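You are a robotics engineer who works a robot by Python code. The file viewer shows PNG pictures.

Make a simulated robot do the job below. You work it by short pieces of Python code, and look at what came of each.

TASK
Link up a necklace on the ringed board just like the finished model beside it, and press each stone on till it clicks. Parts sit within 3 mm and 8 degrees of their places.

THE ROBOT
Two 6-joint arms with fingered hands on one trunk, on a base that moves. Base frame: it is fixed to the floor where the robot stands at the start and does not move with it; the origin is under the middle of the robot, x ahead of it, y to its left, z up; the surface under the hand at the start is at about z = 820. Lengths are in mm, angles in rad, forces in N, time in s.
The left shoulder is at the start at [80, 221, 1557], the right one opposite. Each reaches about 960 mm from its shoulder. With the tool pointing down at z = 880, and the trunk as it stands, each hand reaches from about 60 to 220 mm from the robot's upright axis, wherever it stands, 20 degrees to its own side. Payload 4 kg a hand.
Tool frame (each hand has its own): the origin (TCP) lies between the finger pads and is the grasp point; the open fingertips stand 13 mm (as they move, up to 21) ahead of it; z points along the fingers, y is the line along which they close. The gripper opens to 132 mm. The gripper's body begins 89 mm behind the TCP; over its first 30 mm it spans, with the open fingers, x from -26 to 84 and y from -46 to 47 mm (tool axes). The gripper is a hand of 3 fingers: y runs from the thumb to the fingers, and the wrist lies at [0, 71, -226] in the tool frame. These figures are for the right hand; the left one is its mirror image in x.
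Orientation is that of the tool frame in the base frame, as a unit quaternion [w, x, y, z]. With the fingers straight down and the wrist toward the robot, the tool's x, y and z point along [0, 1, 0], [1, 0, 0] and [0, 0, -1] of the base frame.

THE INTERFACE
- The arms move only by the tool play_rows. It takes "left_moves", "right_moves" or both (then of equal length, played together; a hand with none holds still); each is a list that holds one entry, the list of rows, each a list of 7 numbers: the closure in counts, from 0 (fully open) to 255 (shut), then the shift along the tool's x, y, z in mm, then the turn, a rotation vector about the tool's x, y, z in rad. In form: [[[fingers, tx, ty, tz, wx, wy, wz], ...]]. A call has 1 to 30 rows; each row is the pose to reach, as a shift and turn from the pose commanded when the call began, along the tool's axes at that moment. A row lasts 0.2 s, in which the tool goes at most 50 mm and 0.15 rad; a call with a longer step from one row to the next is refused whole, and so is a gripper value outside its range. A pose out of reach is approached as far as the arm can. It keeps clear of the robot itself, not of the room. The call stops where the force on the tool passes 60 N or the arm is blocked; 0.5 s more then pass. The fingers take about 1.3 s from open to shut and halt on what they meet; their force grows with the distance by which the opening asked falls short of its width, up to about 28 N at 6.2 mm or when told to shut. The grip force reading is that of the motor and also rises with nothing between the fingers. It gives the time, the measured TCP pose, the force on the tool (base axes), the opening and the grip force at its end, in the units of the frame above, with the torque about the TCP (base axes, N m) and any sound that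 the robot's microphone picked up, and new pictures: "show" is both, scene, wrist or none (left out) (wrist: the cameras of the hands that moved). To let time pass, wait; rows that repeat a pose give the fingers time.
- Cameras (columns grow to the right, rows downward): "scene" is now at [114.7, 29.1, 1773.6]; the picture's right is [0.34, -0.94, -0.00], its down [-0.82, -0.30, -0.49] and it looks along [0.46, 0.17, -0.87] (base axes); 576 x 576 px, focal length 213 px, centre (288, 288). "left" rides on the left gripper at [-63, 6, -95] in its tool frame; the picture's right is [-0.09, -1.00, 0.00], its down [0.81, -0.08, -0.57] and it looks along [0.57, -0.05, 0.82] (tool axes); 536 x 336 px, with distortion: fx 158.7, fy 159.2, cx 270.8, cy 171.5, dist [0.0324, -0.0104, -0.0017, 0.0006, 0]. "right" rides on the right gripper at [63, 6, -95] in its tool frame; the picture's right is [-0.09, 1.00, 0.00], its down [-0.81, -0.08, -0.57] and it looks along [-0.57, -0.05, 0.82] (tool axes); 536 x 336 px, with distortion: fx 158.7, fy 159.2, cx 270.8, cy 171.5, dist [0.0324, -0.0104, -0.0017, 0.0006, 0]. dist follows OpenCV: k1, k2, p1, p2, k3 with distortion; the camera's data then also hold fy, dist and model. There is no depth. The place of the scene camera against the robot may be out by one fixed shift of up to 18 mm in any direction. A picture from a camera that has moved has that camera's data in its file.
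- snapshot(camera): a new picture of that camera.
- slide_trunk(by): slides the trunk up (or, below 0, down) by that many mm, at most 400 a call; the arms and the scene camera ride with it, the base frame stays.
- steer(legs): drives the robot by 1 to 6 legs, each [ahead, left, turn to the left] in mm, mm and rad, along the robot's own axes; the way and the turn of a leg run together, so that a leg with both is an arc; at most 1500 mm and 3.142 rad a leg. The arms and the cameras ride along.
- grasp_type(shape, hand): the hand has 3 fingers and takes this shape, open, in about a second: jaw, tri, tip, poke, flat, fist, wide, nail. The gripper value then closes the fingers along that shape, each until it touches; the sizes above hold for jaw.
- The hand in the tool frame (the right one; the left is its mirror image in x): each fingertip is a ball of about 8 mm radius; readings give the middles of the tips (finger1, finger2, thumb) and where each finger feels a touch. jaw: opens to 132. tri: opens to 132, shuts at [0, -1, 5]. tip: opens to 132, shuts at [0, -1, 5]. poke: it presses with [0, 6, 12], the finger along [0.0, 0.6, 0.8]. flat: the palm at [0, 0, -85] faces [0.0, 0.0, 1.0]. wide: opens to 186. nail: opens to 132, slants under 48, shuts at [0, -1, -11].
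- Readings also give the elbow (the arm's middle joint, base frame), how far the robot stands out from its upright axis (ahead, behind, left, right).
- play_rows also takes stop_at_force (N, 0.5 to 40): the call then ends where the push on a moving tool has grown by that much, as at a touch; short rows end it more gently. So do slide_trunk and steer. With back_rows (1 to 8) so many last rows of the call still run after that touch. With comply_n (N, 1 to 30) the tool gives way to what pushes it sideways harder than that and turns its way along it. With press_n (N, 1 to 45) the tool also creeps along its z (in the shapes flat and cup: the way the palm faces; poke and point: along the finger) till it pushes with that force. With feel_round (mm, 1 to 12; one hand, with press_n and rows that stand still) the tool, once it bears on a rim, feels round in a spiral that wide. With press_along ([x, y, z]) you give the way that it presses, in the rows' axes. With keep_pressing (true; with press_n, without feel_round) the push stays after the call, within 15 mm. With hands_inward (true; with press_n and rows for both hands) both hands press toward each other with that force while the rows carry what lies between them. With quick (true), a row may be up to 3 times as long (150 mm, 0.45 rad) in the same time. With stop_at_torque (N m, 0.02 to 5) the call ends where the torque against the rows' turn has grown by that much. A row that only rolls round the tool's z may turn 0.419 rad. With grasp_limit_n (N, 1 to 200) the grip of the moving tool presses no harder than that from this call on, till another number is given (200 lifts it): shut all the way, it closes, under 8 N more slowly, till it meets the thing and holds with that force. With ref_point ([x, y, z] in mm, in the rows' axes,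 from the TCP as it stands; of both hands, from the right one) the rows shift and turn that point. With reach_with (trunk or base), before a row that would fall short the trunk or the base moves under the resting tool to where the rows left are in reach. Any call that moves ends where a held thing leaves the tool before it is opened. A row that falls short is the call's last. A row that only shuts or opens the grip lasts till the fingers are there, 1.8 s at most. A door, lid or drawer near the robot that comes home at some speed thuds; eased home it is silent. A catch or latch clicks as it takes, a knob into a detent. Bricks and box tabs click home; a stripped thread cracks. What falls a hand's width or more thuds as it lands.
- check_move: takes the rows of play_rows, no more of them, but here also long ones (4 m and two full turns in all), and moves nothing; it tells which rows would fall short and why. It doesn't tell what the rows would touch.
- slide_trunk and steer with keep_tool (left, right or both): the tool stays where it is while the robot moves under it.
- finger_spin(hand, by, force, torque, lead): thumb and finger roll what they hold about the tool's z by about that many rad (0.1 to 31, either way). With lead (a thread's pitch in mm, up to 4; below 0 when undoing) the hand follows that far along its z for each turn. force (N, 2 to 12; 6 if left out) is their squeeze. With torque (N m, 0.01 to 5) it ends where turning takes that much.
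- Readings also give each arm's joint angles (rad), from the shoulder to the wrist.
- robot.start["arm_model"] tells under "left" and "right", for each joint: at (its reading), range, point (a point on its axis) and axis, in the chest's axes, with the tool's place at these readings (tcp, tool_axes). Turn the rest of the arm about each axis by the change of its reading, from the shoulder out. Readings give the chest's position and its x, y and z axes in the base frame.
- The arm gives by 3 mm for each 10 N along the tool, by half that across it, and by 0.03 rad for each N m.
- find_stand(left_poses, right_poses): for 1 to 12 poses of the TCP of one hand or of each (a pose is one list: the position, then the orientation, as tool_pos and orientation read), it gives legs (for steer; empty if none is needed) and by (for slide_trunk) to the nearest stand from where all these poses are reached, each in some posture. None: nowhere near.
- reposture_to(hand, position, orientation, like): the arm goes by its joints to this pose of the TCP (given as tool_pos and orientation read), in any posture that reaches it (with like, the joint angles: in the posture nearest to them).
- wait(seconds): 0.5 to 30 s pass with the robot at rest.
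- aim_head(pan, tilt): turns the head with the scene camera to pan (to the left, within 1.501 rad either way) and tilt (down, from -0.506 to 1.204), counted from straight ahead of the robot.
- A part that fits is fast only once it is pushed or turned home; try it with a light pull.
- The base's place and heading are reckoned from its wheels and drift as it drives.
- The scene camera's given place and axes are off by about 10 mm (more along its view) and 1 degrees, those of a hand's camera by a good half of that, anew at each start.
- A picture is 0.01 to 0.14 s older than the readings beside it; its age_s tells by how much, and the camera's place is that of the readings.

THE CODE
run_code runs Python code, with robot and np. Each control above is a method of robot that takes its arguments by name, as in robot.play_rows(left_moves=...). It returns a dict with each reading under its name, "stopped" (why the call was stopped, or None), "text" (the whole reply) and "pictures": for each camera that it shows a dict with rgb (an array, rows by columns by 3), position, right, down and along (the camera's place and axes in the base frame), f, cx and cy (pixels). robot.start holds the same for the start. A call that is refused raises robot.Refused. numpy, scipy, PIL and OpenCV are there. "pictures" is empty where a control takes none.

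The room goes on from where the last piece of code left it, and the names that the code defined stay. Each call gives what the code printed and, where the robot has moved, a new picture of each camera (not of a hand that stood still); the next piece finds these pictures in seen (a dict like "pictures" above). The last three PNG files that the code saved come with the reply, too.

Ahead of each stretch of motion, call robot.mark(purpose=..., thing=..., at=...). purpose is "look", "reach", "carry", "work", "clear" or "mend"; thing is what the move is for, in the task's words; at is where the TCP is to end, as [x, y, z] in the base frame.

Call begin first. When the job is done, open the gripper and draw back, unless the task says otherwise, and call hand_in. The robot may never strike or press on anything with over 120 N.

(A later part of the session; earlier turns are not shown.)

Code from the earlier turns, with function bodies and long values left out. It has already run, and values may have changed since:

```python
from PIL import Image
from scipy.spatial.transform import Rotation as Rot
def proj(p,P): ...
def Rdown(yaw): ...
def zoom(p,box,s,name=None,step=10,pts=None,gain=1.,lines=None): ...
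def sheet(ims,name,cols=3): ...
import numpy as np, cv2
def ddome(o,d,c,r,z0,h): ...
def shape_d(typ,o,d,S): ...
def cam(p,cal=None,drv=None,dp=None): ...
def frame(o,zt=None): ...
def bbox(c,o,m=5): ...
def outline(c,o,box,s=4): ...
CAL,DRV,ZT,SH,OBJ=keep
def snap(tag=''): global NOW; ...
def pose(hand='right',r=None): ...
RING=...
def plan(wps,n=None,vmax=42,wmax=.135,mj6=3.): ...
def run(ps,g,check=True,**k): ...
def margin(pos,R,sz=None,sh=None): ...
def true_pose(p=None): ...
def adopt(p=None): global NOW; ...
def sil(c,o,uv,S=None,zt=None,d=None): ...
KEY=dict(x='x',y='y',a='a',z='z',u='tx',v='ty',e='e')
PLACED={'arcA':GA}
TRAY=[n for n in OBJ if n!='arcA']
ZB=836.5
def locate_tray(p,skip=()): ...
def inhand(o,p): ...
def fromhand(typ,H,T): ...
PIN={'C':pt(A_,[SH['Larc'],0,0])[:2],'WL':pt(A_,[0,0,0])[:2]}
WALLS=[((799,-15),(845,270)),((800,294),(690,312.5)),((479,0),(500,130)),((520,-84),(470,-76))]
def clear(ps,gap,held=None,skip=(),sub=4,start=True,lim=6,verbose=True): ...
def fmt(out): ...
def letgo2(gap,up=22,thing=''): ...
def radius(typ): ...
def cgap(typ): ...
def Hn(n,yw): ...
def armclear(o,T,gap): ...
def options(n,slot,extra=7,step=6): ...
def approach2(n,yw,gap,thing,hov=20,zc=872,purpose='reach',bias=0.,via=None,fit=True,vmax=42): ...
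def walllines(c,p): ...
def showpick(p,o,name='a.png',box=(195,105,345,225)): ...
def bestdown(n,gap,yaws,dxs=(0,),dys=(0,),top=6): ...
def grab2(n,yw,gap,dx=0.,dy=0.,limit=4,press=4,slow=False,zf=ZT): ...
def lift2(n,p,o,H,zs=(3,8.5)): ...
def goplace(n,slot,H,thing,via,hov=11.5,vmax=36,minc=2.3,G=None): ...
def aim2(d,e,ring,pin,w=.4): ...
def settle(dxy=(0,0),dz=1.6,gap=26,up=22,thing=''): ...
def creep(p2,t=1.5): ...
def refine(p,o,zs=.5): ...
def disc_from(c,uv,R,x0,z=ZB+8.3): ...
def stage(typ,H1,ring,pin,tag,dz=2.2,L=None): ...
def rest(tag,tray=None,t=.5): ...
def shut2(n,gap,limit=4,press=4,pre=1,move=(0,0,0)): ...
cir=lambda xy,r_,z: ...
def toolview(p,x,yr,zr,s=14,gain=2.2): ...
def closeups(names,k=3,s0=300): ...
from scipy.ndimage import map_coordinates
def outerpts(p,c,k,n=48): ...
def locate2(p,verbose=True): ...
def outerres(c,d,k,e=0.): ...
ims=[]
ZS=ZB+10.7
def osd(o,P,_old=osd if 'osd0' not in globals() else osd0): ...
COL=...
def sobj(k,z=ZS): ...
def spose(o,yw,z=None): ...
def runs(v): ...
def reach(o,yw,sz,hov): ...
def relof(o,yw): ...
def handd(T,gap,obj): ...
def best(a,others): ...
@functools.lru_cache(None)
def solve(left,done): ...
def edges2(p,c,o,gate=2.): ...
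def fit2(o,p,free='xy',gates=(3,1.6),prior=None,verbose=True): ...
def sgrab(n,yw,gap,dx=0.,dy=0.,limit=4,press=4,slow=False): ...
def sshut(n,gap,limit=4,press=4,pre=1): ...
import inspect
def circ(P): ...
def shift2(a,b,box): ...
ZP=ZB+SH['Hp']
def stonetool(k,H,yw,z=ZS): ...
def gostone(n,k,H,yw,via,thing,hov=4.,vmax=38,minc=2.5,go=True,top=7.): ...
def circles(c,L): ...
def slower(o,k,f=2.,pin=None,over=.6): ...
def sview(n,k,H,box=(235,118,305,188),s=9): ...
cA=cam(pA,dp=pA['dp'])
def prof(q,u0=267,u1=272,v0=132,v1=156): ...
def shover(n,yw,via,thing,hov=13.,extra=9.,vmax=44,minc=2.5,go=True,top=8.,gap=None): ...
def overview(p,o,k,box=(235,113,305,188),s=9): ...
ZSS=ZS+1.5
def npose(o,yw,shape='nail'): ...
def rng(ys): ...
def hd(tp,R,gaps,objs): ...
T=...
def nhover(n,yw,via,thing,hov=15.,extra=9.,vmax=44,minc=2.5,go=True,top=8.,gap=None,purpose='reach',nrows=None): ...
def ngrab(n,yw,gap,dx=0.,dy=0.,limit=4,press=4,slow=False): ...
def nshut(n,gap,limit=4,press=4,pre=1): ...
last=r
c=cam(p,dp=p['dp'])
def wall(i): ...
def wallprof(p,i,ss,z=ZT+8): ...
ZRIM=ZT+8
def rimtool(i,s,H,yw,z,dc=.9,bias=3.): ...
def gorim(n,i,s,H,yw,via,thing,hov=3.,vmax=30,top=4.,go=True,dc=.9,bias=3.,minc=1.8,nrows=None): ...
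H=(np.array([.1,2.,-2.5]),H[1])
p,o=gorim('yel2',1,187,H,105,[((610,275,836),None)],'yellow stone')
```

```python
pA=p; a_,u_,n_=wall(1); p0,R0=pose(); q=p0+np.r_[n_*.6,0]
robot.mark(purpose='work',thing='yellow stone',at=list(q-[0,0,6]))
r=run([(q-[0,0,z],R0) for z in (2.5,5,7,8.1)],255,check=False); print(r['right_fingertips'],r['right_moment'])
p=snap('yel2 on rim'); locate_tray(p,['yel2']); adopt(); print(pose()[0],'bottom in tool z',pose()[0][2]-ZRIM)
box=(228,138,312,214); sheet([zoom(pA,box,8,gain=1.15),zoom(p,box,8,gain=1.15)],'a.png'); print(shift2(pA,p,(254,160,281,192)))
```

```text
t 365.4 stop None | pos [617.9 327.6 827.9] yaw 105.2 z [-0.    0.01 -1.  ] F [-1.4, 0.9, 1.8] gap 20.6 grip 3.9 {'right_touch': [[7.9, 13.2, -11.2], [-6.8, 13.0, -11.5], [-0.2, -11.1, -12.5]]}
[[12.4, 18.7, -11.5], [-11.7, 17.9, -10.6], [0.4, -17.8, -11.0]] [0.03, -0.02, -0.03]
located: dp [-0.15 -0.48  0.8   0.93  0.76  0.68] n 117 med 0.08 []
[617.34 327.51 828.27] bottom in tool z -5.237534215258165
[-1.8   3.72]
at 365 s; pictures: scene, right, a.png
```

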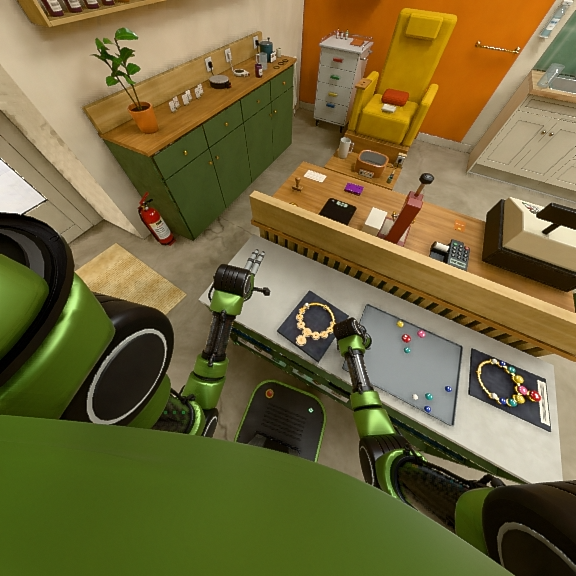

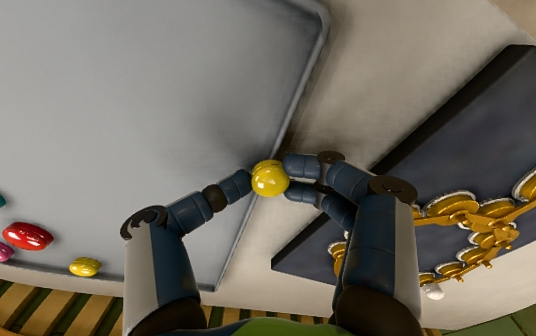

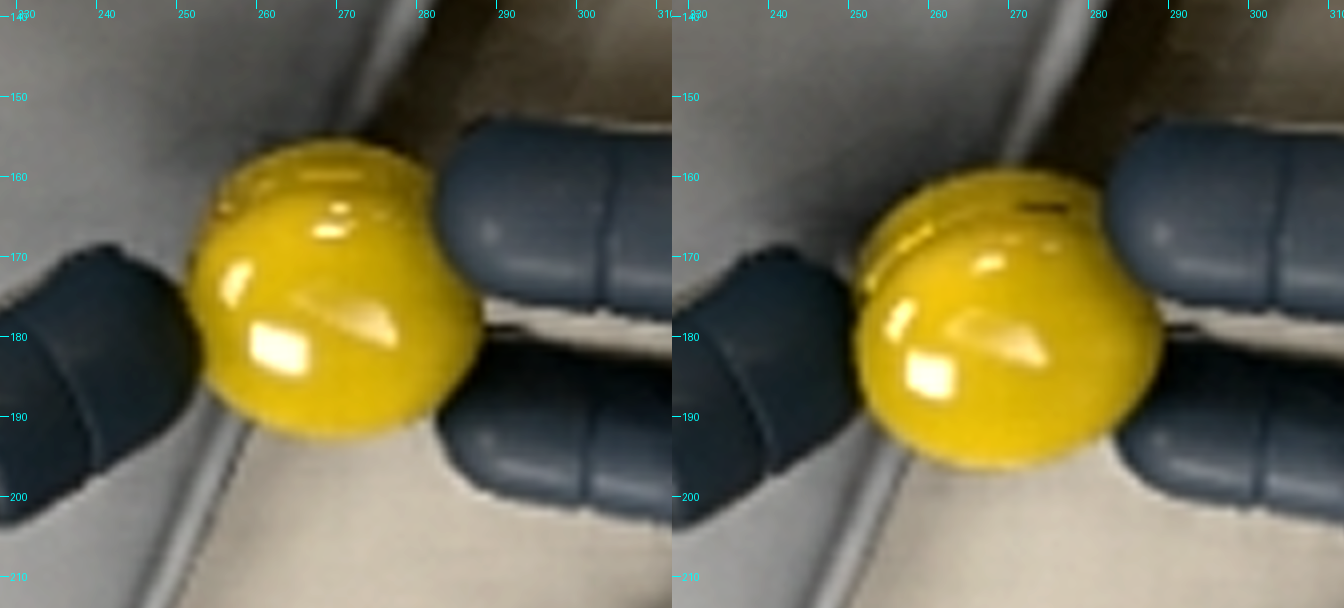

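```python
print(KEY); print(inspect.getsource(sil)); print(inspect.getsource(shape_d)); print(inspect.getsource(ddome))
T=pose(); c=cam(p,dp=p['dp'])
def intool(T,typ,t,rx=0.,ry=0.):
    Rl=Rot.from_rotvec([rx,ry,0]).as_matrix()@np.diag([1,-1,-1.]); return fromhand(typ,(np.array(t,float),Rl),T),(np.array(t,float),Rl)
def rimlines(c,o,hs=((0,0),(6.3,0))):
    t,R=frame(o); r_=radius(o['typ']); th=np.linspace(0,2*np.pi,80); return [proj(c,t+np.c_[(r_+dr)*np.cos(th),(r_+dr)*np.sin(th),h+0*th]@R.T) for h,dr in hs]
ims=[]; box=(244,152,296,204)
for rx in (0,7,14,21):
    o0,_=intool(T,'s_yellow',(0,1,-5.5),np.radians(rx)); o0['e']=-.35
    o1=fit2(o0,p,free='xy'); h=inhand(o1,p); print(rx,h[0],h[1][:,2]); ims.append(zoom(p,box,10,gain=1.15,lines=rimlines(c,o1)+outline(c,o1,box)))
ims.append(zoom(p,box,10,gain=1.15)); 
oA=fit2(dict(fromhand('s_yellow',H,true_pose(pA)),e=-.35),pA,free='xy'); cA=cam(pA,dp=pA['dp']); ims.append(zoom(pA,box,10,gain=1.15,lines=rimlines(cA,oA)))
sheet(ims,'a.png')
```

```text
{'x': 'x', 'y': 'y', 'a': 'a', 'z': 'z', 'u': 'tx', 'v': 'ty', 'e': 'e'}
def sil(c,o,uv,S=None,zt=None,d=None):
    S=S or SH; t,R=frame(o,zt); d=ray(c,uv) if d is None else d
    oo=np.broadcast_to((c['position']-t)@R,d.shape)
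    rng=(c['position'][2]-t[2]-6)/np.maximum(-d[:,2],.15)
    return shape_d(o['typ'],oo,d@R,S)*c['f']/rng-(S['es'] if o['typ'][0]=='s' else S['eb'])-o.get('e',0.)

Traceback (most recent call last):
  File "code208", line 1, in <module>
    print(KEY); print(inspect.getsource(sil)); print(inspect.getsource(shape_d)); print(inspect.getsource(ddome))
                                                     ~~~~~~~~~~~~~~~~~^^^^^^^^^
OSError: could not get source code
at 365 s; pictures: none, as the robot has not moved
```

```python
T=pose(); c=cam(p,dp=p['dp'])
def intool(T,typ,t,rx=0.,ry=0.):
    Rl=Rot.from_rotvec([rx,ry,0]).as_matrix()@np.diag([1,-1,-1.]); return fromhand(typ,(np.array(t,float),Rl),T),(np.array(t,float),Rl)
def rimlines(c,o,hs=((0,0),(6.3,0))):
    t,R=frame(o); r_=radius(o['typ']); th=np.linspace(0,2*np.pi,80); return [proj(c,t+np.c_[(r_+dr)*np.cos(th),(r_+dr)*np.sin(th),h+0*th]@R.T) for h,dr in hs]
ims=[]; box=(244,152,296,204)
for rx in (0,7,14,21):
    o0,_=intool(T,'s_yellow',(0,1,-5.5),np.radians(rx)); o0['e']=-.35
    o1=fit2(o0,p,free='xy'); h=inhand(o1,p); print(rx,h[0],h[1][:,2]); ims.append(zoom(p,box,10,gain=1.15,lines=rimlines(c,o1)))
ims.append(zoom(p,box,10,gain=1.15)); 
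oA=fit2(dict(fromhand('s_yellow',H,true_pose(pA)),e=-.35),pA,free='xy'); cA=cam(pA,dp=pA['dp']); ims.append(zoom(pA,box,10,gain=1.15,lines=rimlines(cA,oA)))
sheet(ims,'a.png')
o1=fit2(o1,p,free='xyuv'); h=inhand(o1,p); print(h[0],h[1][:,2])
oA=fit2(oA,pA,free='xyuv'); h=inhand(oA,pA); print(h[0],h[1][:,2])
```

```text
s_yellow x=617.99(0.08) y=329.52(0.11) n 61 med 0.30
0 [-1.15  1.82 -5.49] [-0.  0. -1.]
s_yellow x=618.06(0.07) y=329.02(0.10) n 61 med 0.14
7 [-1.09  1.31 -5.5 ] [-0.    0.12 -0.99]
s_yellow x=618.16(0.09) y=328.54(0.11) n 60 med 0.29
14 [-1.06  0.82 -5.5 ] [-0.    0.24 -0.97]
s_yellow x=618.41(0.10) y=327.77(0.11) n 60 med 0.38
21 [-1.1   0.01 -5.51] [-0.    0.36 -0.93]
s_yellow x=617.34(0.07) y=328.32(0.12) n 66 med 0.23
s_yellow x=617.89(0.10) y=328.92(0.17) tx=-0.12(0.03) ty=0.00(0.02) n 60 med 0.14
[-0.9   1.26 -5.5 ] [-0.03  0.13 -0.99]
s_yellow x=617.50(0.09) y=328.58(0.15) tx=0.06(0.03) ty=-0.04(0.02) n 67 med 0.15
[-0.35  2.39 -2.5 ] [ 0.05 -0.05 -1.  ]
at 365 s; pictures: a.png
```

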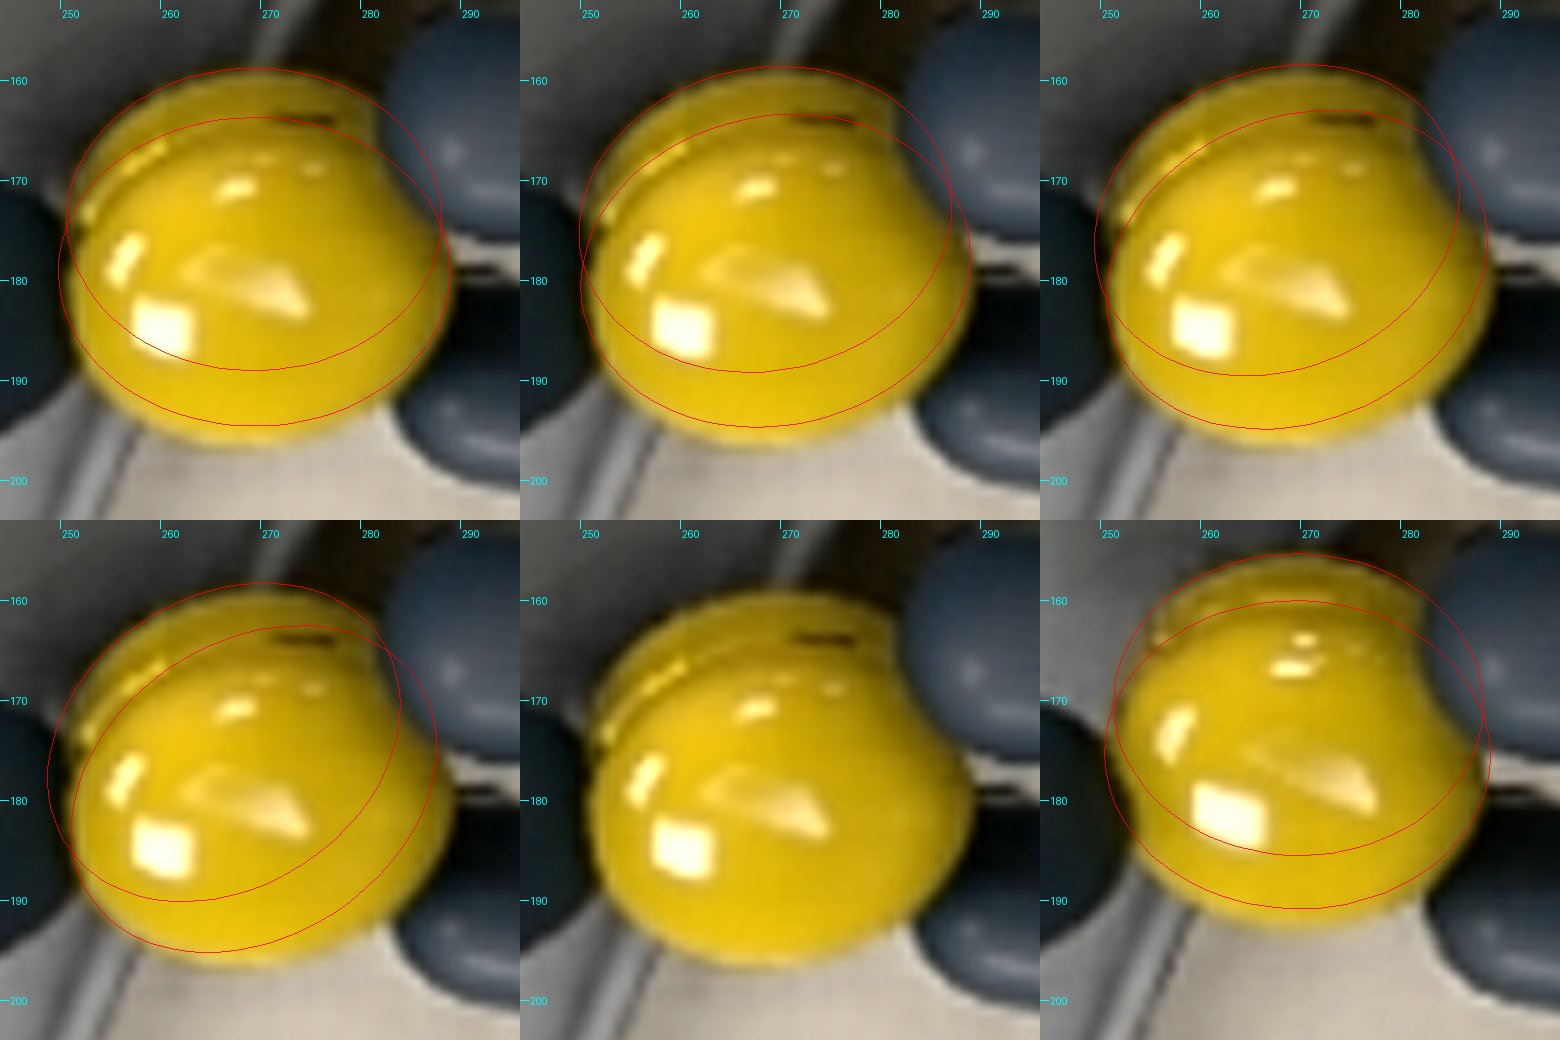

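```python
def levelR(H):
    a=H[1][:,2]; w=np.cross(a,[0,0,-1.]); s=np.linalg.norm(w); return w/max(s,1e-9)*np.arcsin(s)
def stonetool(k,H,yw,z=ZSS,pin=None,part=1.):
    Rg=Rdown(np.radians(yw))@Rot.from_rotvec(levelR(H)*part).as_matrix(); return np.r_[PIN[k] if pin is None else pin,z]-Rg@H[0],Rg
def gostone(n,k,H,yw,via,thing,hov=4.,vmax=38,minc=2.5,go=True,top=7.,pre=(),part=1.):
    typ=OBJ[n]['typ']; tp,tR=stonetool(k,H,yw,ZP+hov,part=part); w=levelR(H)*part
    via=[(np.array(a,float) if a[0]>100 else tp+a,yw if b=='e' else b) for a,b in via]
    ps=plan(via+[(tp+[0,0,top],yw)],mj6=2.,wmax=.125,vmax=vmax); N=len(ps)
    ps=[(a,R@Rot.from_rotvec(w*np.clip((i-1)/(N-4),0,1)).as_matrix()) for i,(a,R) in enumerate(ps)]
    ps=list(pre)+ps+[(tp+[0,0,top*.35],tR),(tp,tR)]; g=cgap(typ)[0]-1.5
    out=clear(ps,g,(typ,H),skip=[n],verbose=False); print(len(ps),'rows',fmt(out),'to',tp,yw,margin(tp,tR))
    fin=stonetool(k,H,yw,part=part); print('  seated',fmt(clear([fin],g,start=False,verbose=False)),'| open',fmt(clear([fin],g+8,start=False,verbose=False)),margin(*fin))
    if any(v[0]<minc and v[1]>1.1 for v in out.values()): raise RuntimeError('too close')
    if not go: return ps
    robot.mark(purpose='carry',thing=thing,at=list(fin[0])); r=run(ps,255)
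    if n in TRAY: TRAY.remove(n)
    p=snap(n+' over '+k); locate2(p); adopt(); o=fromhand(typ,H,pose()); o['e']=-.2
    print('stone off pin',np.array([o['x'],o['y']])-PIN[k],'over tip %.1f'%(o['z']-ZP),'tips',r['right_fingertips'])
    return p,o
_,H=intool(T,'s_yellow',(-.2,1.25,-6.3),np.radians(7.5),np.radians(1.))
print(H[1][:,2])
p0,R0=pose()
for yw in (110,120,130,140):
    ps=gostone('yel2','YL',H,yw,[(p0+[0,1,8],None),((624,375,852),None),((632,440,861),None),((-3,-26,8),'e')],'yellow stone',go=False)
```

```text
[-0.02  0.13 -0.99]
10 rows {'hand-rim': (5.6, 0.0), 'held-rim': (0.9, 0.0), 'held-L4': (4.9, 10.0)} to [646.26 551.58 851.52] 110 (np.float64(21.9), np.float64(106.5), 78)
  seated {'hand-rings': (4.6, 0.0), 'hand-L4': (1.4, 0.0)} | open {'hand-rings': (5.8, 0.0), 'hand-L4': (4.2, 0.0)} (np.float64(23.4), np.float64(107.4), 72)
10 rows {'hand-rim': (5.6, 0.0), 'held-rim': (0.9, 0.0), 'held-L4': (4.9, 10.0)} to [646.33 551.59 851.52] 120 (np.float64(26.5), np.float64(98.0), 83)
  seated {'hand-rings': (4.6, 0.0), 'hand-L4': (1.4, 0.0)} | open {'hand-rings': (5.8, 0.0), 'hand-L4': (4.2, 0.0)} (np.float64(28.0), np.float64(98.9), 77)
10 rows {'hand-rim': (5.6, 0.0), 'held-rim': (0.9, 0.0), 'held-L4': (4.9, 10.0)} to [646.4  551.62 851.52] 130 (np.float64(31.4), np.float64(89.4), 88)
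  seated {'hand-rings': (4.6, 0.0), 'hand-L4': (1.4, 0.0)} | open {'hand-rings': (5.8, 0.0), 'hand-L4': (4.2, 0.0)} (np.float64(32.9), np.float64(90.3), 82)
10 rows {'hand-rim': (5.6, 0.0), 'held-rim': (0.9, 0.0), 'held-L4': (4.9, 10.0)} to [646.46 551.66 851.52] 140 (np.float64(36.5), np.float64(80.6), 93)
  seated {'hand-rings': (4.6, 0.0), 'hand-L4': (1.4, 0.0)} | open {'hand-rings': (5.8, 0.0), 'hand-L4': (4.2, 0.0)} (np.float64(37.9), np.float64(81.6), 87)
at 365 s; pictures: none, as the robot has not moved
```

```python
p,o=gostone('yel2','YL',H,120,[(p0+[0,3,9],None),((624,375,850),None),((632,440,860),None),((-3,-26,8),'e')],'yellow stone',vmax=34)
def remeasure(p,o,H,free='xyuv',xt=None):
    o1=fit2(dict(o),p,free=free+'e',prior=dict(e=(-.25,.2),u=(o['tx'],.06),v=(o['ty'],.06)) if 'u' in free else dict(e=(-.25,.2))); h=inhand(o1,p); print('in hand',h[0],'axis',h[1][:,2],'was',H[0],H[1][:,2]); return o1,h
o1,h=remeasure(p,o,H)
overview(p,o,'YL',box=(232,125,308,205),s=8)
```

```text
11 rows {'hand-rim': (5.6, 0.0), 'held-rim': (0.9, 0.0), 'held-L4': (4.9, 11.0)} to [646.33 551.59 851.52] 120 (np.float64(26.5), np.float64(98.0), 83)
  seated {'hand-rings': (4.6, 0.0), 'hand-L4': (1.4, 0.0)} | open {'hand-rings': (5.8, 0.0), 'hand-L4': (4.2, 0.0)} (np.float64(28.0), np.float64(98.9), 77)
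ik err max 0.1 qmin [-0.77 -0.09  0.    1.17 -0.69 -1.6  -1.39] qmax [-0.42  0.24  0.    1.52 -0.55 -1.53 -1.28] end [-0.77  0.24  0.    1.17 -0.55 -1.54 -1.28]
t 367.9 stop None | pos [647.1 553.  848.3] yaw 119.9 z [-0.06  0.12 -0.99] F [0.1, 1.5, 0.5] gap 20.3 grip 4.2 {'right_touch': [[7.9, 12.7, -11.5], [-7.3, 12.9, -12.2], [-0.2, -10.7, -13.2]]}
located2: dp [ 0.49 -1.08  0.76  0.74  0.85  0.82] e -0.13 n 212 med 0.18 ['C', 'WL', 'BL', 'TL', 'YL', 'P', 'YR', 'TR', 'BR', 'WR', 'R']
stone off pin [0.36 0.51] over tip 1.5 tips [[12.3, 17.7, -11.1], [-11.7, 17.9, -10.6], [0.4, -17.8, -11.0]]
s_yellow x=646.84(0.14) y=552.72(0.17) tx=-0.02(0.03) ty=0.03(0.03) e=-0.22(0.14) n 59 med 0.15
in hand [-0.54  1.29 -6.29] axis [-0.04  0.13 -0.99] was [-0.2   1.25 -6.3 ] [-0.02  0.13 -0.99]
at 368 s; pictures: scene, right, a.png
```

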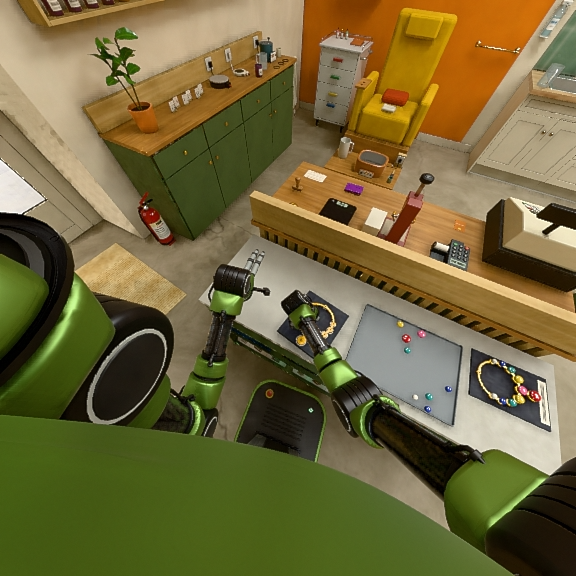

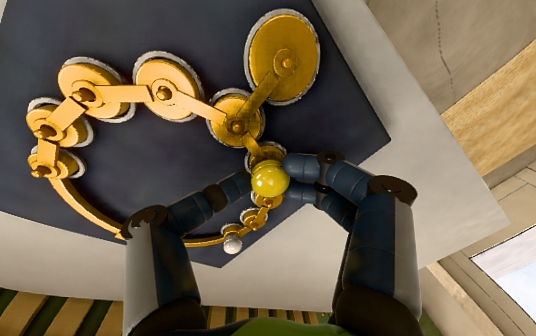

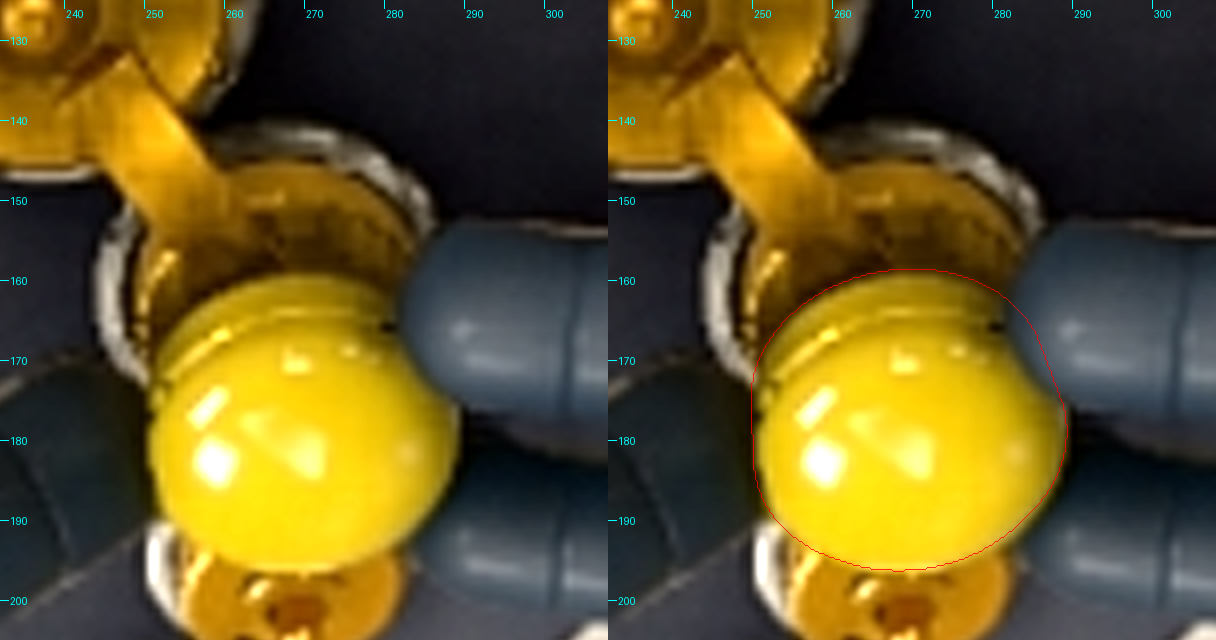

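```python
def overview(p,o,k,box=(232,125,308,205),s=8,pin=None):
    c=cam(p,dp=p['dp']); x,y=PIN[k] if pin is None else pin
    sheet([zoom(p,box,s,gain=1.3),zoom(p,box,s,gain=1.3,lines=outline(c,o,box)+circles(c,[(x,y,ZB+z,SH['d'+COL[k]]) for z in (2.8,8.3)]))],'a.png')
overview(p,o,'YL',box=(238,135,298,200),s=11); print(RING['YL'],PIN['YL'],PLACED['L4'])
```

```text
[646.05 552.46] [646.2 552. ] {'typ': 'l_yellow', 'x': np.float64(646.2), 'y': np.float64(552.0), 'a': np.float64(0.4697825013586821), 'z': 836.5, 'e': 0.2}
at 368 s; pictures: a.png
```

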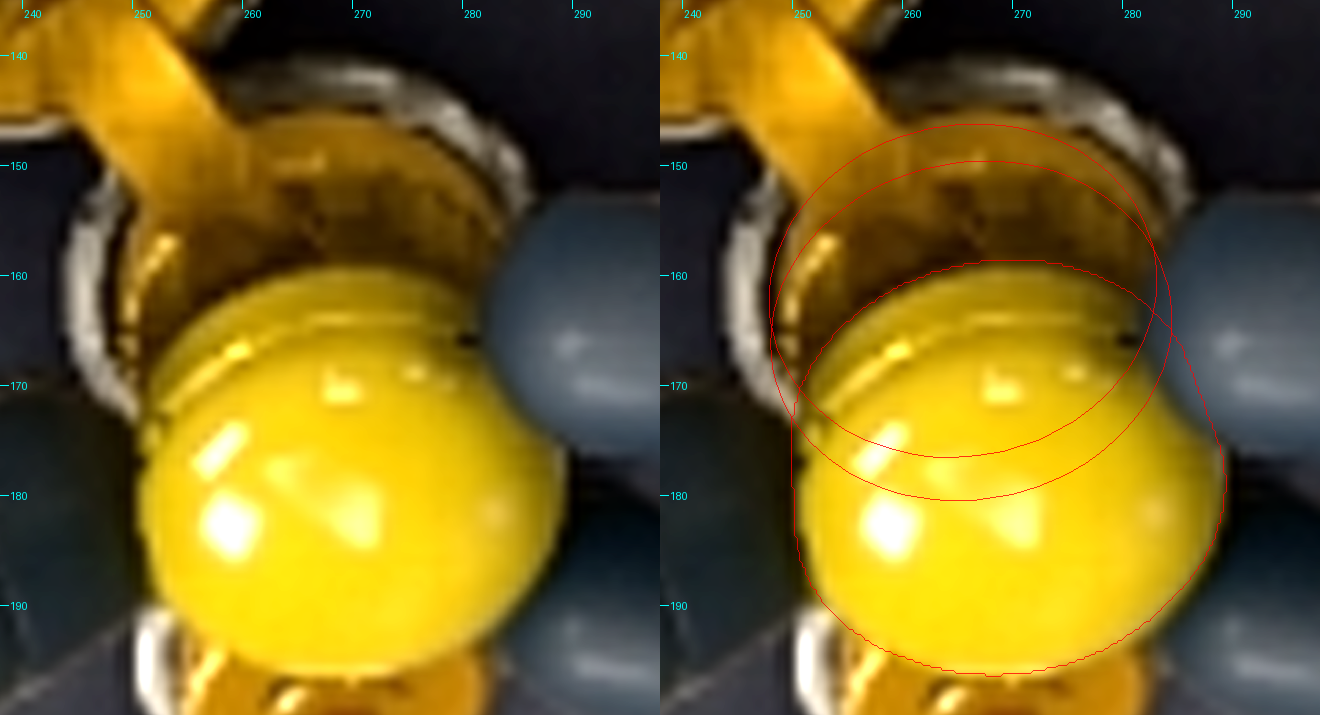

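```python
def slower(o,k,f=3.,pin=None,over=.8,limit=10):
    p0,R0=pose(); d=(PIN[k] if pin is None else np.array(pin))-[o['x'],o['y']]; dz=o['z']-ZSS+over
    ps=[(p0+[d[0],d[1],-dz*u],R0) for u in (.06,.26,.46,.64,.82,1.)]
    robot.mark(purpose='work',thing=COL[k]+' stone',at=list(ps[-1][0]))
    return run(ps,255,check=False,stop_at_force=f,grasp_limit_n=limit)
def sview(n,k,H,box=(232,135,308,205),s=8):
    p=snap(n+' at '+k); locate2(p); adopt(); o=fromhand(OBJ[n]['typ'],H,pose()); o['e']=-.2; c=cam(p,dp=p['dp'])
    print('stone off pin',np.array([o['x'],o['y']])-PIN[k],'over seat %.1f'%(o['z']-ZSS),'tips',last['right_fingertips'])
    overview(p,o,k,box,s); return p,o
PIN['YL']=np.array([645.95,552.5])
r=slower(o,'YL'); print(r['right_moment'])
p,o=sview('yel2','YL',H)
```

```text
t 369.8 stop None | pos [647.5 552.8 842. ] yaw 119.9 z [-0.05  0.12 -0.99] F [0.5, -0.6, 1.4] gap 19.2 grip 9.9 {'right_touch': [[8.6, 12.3, -12.5], [-7.9, 13.2, -13.0], [0.0, -10.7, -12.3]]}
[-0.03, -0.02, -0.01]
located2: dp [ 0.1   0.2  -0.22 -0.43 -0.16 -0.12] e -0.14 n 191 med 0.17 ['WL', 'BL', 'TL', 'YL', 'P', 'YR', 'TR', 'BR', 'WR', 'R']
stone off pin [0.94 0.83] over seat -0.5 tips [[12.3, 17.7, -11.1], [-11.5, 16.3, -11.0], [0.4, -17.0, -12.9]]
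at 370 s; pictures: scene, right, a.png
```

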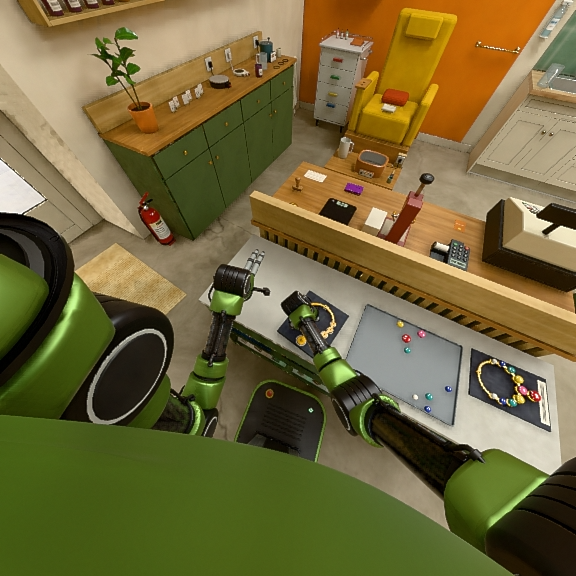

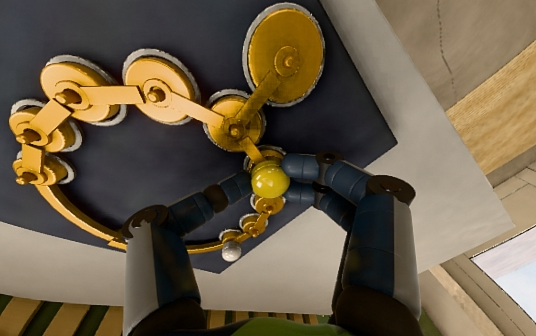

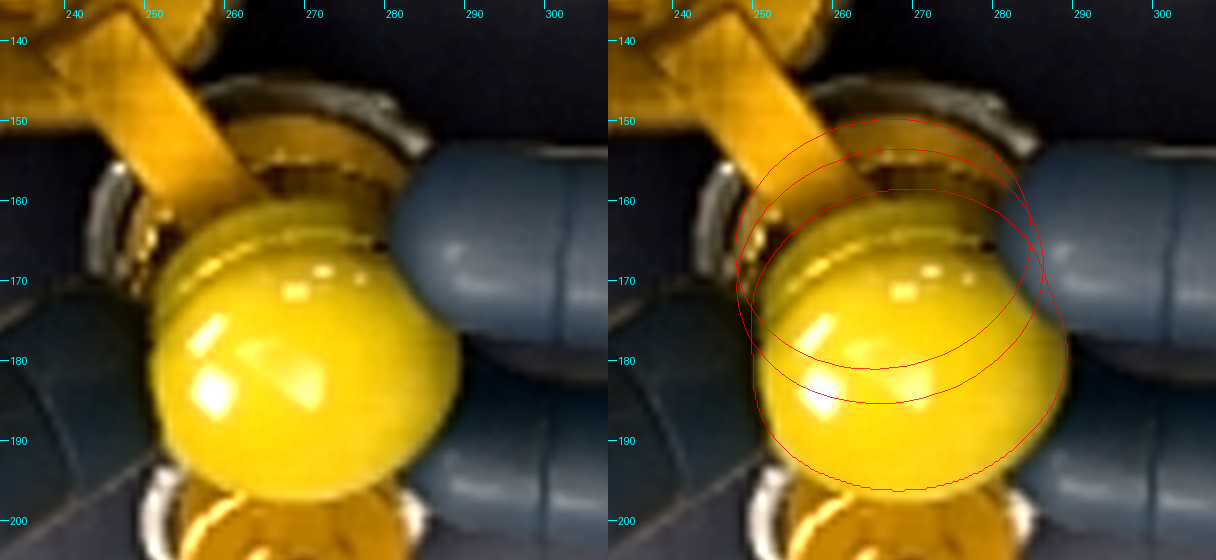

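```python
pA=p
r=run([pose()]*4,255,check=False,press_n=8); print(r['right_moment'])
p,o=sview('yel2','YL',H)
```

```text
t 370.7 stop None | pos [646.1 552.9 840.1] yaw 120.0 z [-0.05  0.12 -0.99] F [-1.5, -1.9, 5.7] gap 19.6 grip 9.8 {'right_touch': [[7.7, 12.8, -13.3], [-7.8, 12.2, -11.9], [-0.4, -11.1, -14.0]], 'heard': 'snap'}
  >> ['heard: snap']
[0.02, 0.01, -0.01]
located2: dp [ 0.46 -0.45 -0.8  -0.12 -0.57  0.85] e -0.15 n 191 med 0.17 ['C', 'WL', 'BL', 'TL', 'YL', 'P', 'YR', 'TR', 'BR', 'WR', 'R']
stone off pin [0.78 0.51] over seat -2.7 tips [[12.3, 17.3, -11.9], [-11.5, 16.3, -11.0], [0.4, -17.0, -12.9]]
at 371 s; pictures: scene, a.png
```

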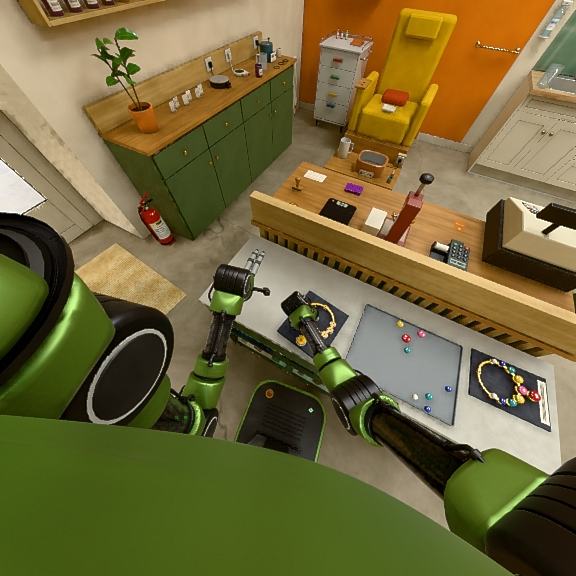

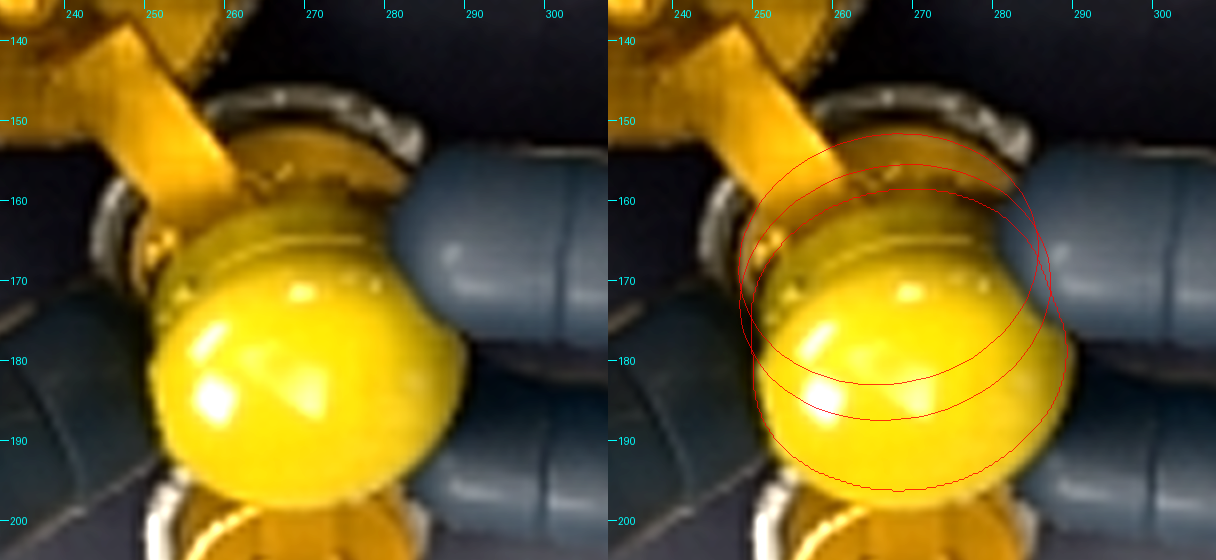

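```python
pB=p; p0,R0=pose()
r=run([(p0+[0,0,2.],R0),(p0+[0,0,4.],R0),(p0+[0,0,5.],R0)],255,check=False); print(r['right_moment'])
p,o=sview('yel2','YL',H)
box=(238,135,298,200); sheet([zoom(pB,box,11,gain=1.3),zoom(p,box,11,gain=1.3)],'a.png'); print(pose()[0]-p0)
print(np.c_[np.arange(142,168),prof(pB,268,274,142,168),prof(p,268,274,142,168)])
```

```text
t 371.9 stop None | pos [647.  552.9 841.7] yaw 119.9 z [-0.05  0.12 -0.99] F [-0.5, 0.2, -1.0] gap 19.5 grip 10.2 {'right_touch': [[7.6, 13.6, -13.2], [-8.3, 13.1, -12.8], [-0.4, -10.6, -14.5]]}
[-0.01, -0.03, -0.01]
located2: dp [-0.26 -0.71  0.13  0.39 -0.38 -0.04] e -0.14 n 185 med 0.17 ['WL', 'BL', 'TL', 'YL', 'P', 'YR', 'TR', 'BR', 'WR', 'R']
stone off pin [ 0.86 -0.09] over seat -1.1 tips [[12.1, 18.0, -10.9], [-11.5, 16.3, -11.0], [0.4, -17.0, -12.9]]
[ 0.08 -0.6   1.59]
[[142.   3.   2.   4.   2.   1.   2.]
 [143.   3.   2.   4.   2.   1.   1.]
 [144.   3.   2.   2.   2.   1.   0.]
 [145.   5.   2.   0.  17.  14.   4.]
 [146.  45.  39.  28.  53.  46.  32.]
 [147.  70.  63.  49.  75.  67.  52.]
 [148.  65.  57.  43.  42.  33.  19.]
 [149.  25.  16.   3.  33.  24.   9.]
 [150.  23.  11.   0.  22.   9.   0.]
 [151.  62.  42.   3.  67.  46.   6.]
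 [152. 111.  81.  20. 102.  74.  17.]
 [153. 118.  83.   9. 102.  70.   5.]
 [154. 117.  80.   2. 102.  69.   0.]
 [155. 120.  82.   3. 104.  70.   0.]
 [156. 124.  88.  10. 116.  80.   6.]
 [157. 106.  74.   4. 116.  81.   7.]
 [158.  85.  56.   0. 105.  72.   8.]
 [159.  88.  60.   0.  92.  64.   3.]
 [160.  90.  65.   0.  92.  67.   1.]
 [161. 100.  77.   4. 100.  78.   4.]
 [162. 105.  83.   5. 101.  80.   0.]
 [163. 100.  78.   0. 100.  79.   0.]
 [164. 104.  80.   0. 129. 107.  16.]
 [165. 133. 108.  18. 122.  99.   6.]
 [166. 106.  80.   0. 112.  88.   0.]
 [167. 123.  96.   0. 127. 101.   3.]]
at 372 s; pictures: scene, a.png
```

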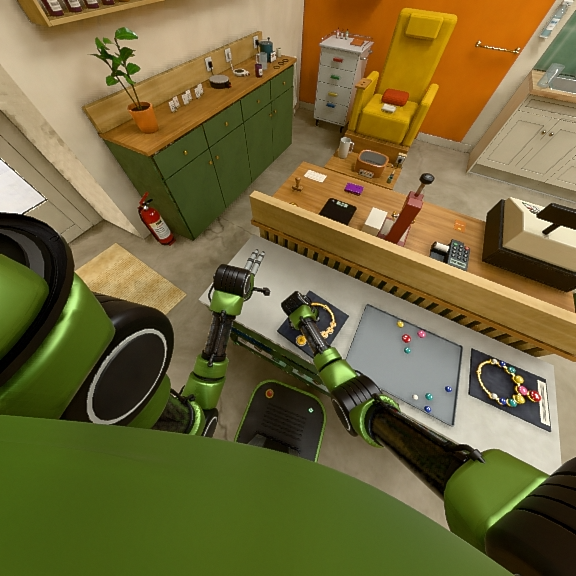

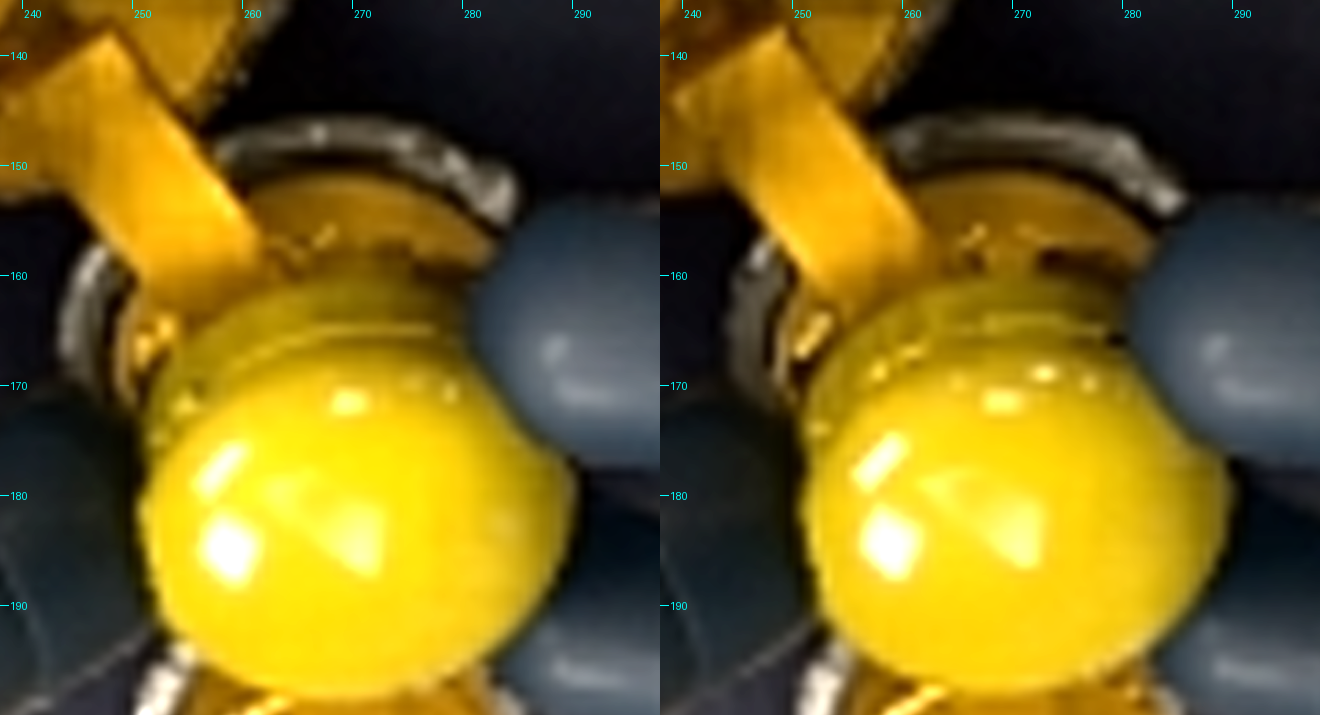

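```python
pC=p; p1,R0=pose()
r=run([(p1+[0,0,1.],R0),(p1+[0,0,2.],R0)],255,check=False); print(r['right_moment'])
p,o=sview('yel2','YL',H)
box=(238,135,298,200); sheet([zoom(pC,box,11,gain=1.3),zoom(p,box,11,gain=1.3)],'a.png'); print(pose()[0]-p1)
print(np.c_[np.arange(142,168),prof(pC,268,274,142,168),prof(p,268,274,142,168)])
```

```text
t 372.7 stop None | pos [646.6 552.4 843.2] yaw 119.9 z [-0.05  0.12 -0.99] F [-0.4, 0.2, -0.1] gap 19.3 grip 9.7 {'right_touch': [[7.4, 13.1, -12.4], [-7.9, 12.5, -13.8], [-0.5, -11.5, -14.3]]}
[-0.01, 0.02, -0.01]
located2: dp [ 0.18 -0.33  0.16  0.16 -0.13 -0.13] e -0.14 n 184 med 0.17 ['WL', 'BL', 'TL', 'YL', 'P', 'YR', 'TR', 'BR', 'WR', 'R']
stone off pin [0.68 0.61] over seat 0.8 tips [[12.1, 18.0, -10.9], [-11.5, 16.3, -11.0], [0.4, -17.0, -12.9]]
[-0.18  0.71  1.91]
[[142.   2.   1.   2.   3.   1.   1.]
 [143.   2.   1.   1.   5.   2.   0.]
 [144.   2.   1.   0.  29.  23.  12.]
 [145.  17.  14.   4.  97.  90.  76.]
 [146.  53.  46.  32.  69.  61.  46.]
 [147.  75.  67.  52.  66.  59.  45.]
 [148.  42.  33.  19.  43.  36.  26.]
 [149.  33.  24.   9.   8.   3.   0.]
 [150.  22.   9.   0.  14.   4.   0.]
 [151.  67.  46.   6.  61.  41.   5.]
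 [152. 102.  74.  17.  97.  70.  16.]
 [153. 102.  70.   5.  99.  67.   5.]
 [154. 102.  69.   0.  98.  65.   0.]
 [155. 104.  70.   0. 100.  66.   0.]
 [156. 116.  80.   6. 132.  96.  18.]
 [157. 116.  81.   7. 111.  75.   2.]
 [158. 105.  72.   8. 120.  87.   6.]
 [159.  92.  64.   3. 116.  85.   5.]
 [160.  92.  67.   1. 112.  84.   3.]
 [161. 100.  78.   4. 107.  83.   0.]
 [162. 101.  80.   0. 111.  89.   1.]
 [163. 100.  79.   0. 116.  92.   0.]
 [164. 129. 107.  16. 134. 109.  12.]
 [165. 122.  99.   6. 122.  96.   0.]
 [166. 112.  88.   0. 131. 103.   0.]
 [167. 127. 101.   3. 156. 126.  11.]]
at 373 s; pictures: scene, a.png
```

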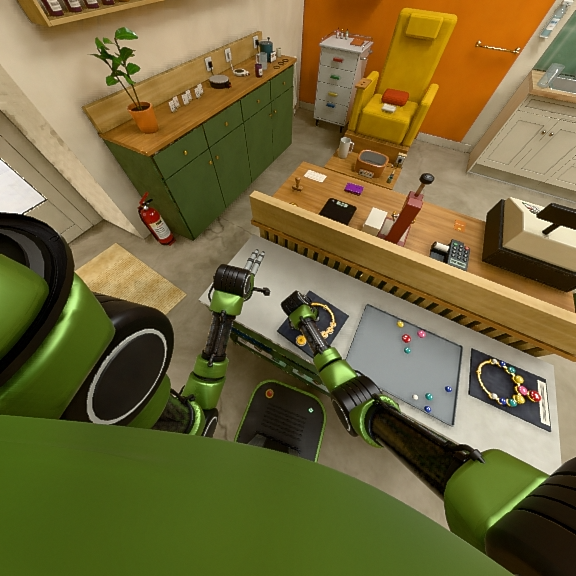

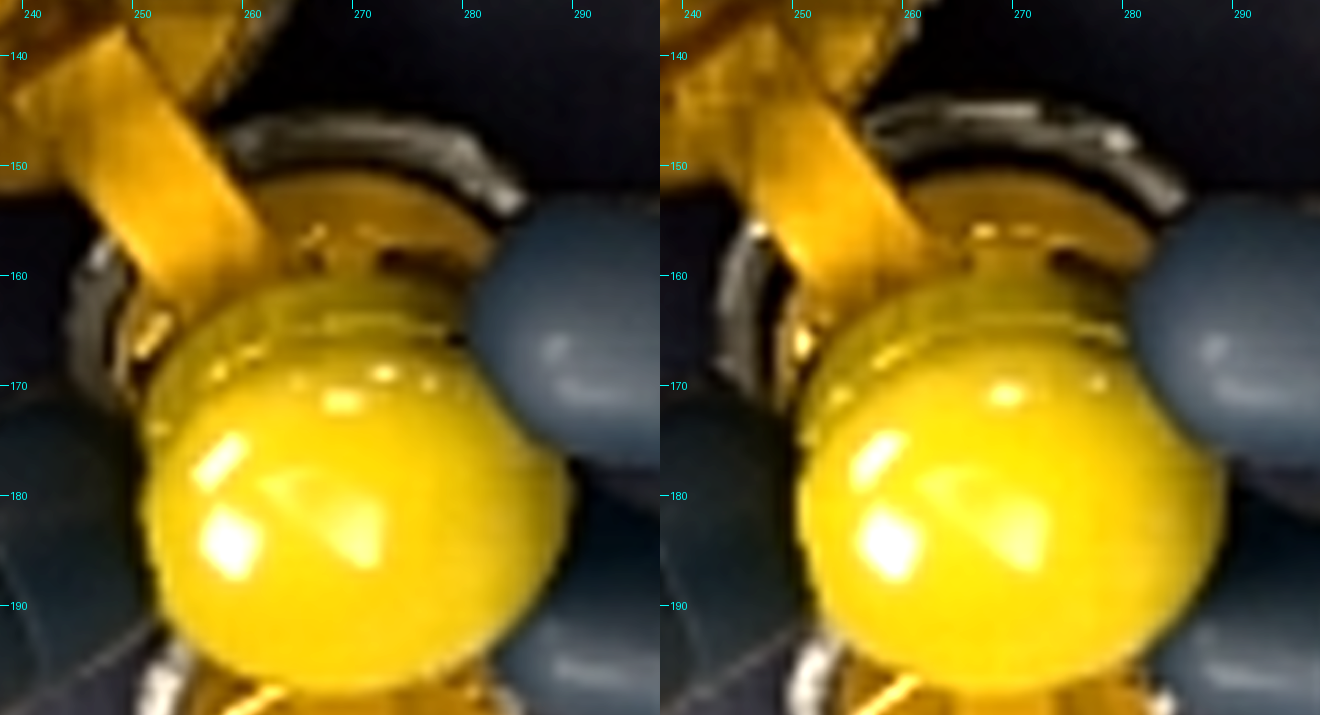

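```python
p1,R0=pose()
r=run([(p1+[0,-.2,-z],R0) for z in (1.5,3.2,4.6,5.4)],255,check=False,stop_at_force=3)
def release(k,gap,up=20):
    r=letgo2(gap,up,COL[k]+' stone'); p=snap(k+' set'); locate2(p); adopt(); c=cam(p,dp=p['dp'])
    o=fit2(dict(sobj(k,ZSS),e=-.2),p,free='xyze',prior=dict(x=(PIN[k][0],.4),y=(PIN[k][1],.4),e=(-.2,.3))); print('over ZS',o['z']-ZS,'off ring',np.array([o['x'],o['y']])-RING[k])
    PLACED['s'+k]=sobj(k,ZSS); b=bbox(c,o,14); overview(p,o,k,b,min(12,640/(b[2]-b[0]))); return p,o
p,o=release('YL',29)
```

```text
t 374.0 stop stopped in row 4 (right hand): the force on the tool changed by as much as was asked; the commanded pose now lies on the row's line, as far along as the tool got | pos [646.7 553.2 841.9] yaw 119.9 z [-0.05  0.12 -0.99] F [-1.0, -1.0, 0.9] gap 19.6 grip 10.2 {'right_touch': [[8.2, 12.5, -13.2], [-8.6, 11.6, -12.7], [0.1, -10.9, -13.4]]}
  >> ["stopped in row 4 (right hand): the force on the tool changed by as much as was asked; the commanded pose now lies on the row's line, as far along as the tool got"]
t 376.0 stop None | pos [647.  553.7 861.3] yaw 119.9 z [-0.05  0.12 -0.99] F [0.0, 0.4, 0.6] gap 28.1 grip 0.0 {}
located2: dp [ 0.06 -0.69 -0.4   0.4  -0.33  0.66] e -0.09 n 218 med 0.17 ['WL', 'BL', 'TL', 'YL', 'P', 'YR', 'TR', 'BR', 'WR', 'R']
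s_yellow x=645.89(0.31) y=552.86(0.22) z=849.46(0.58) e=-0.43(0.12) n 83 med 0.22
over ZS 2.2588572757509837 off ring [-0.17  0.39]
at 376 s; pictures: scene, right, a.png
```

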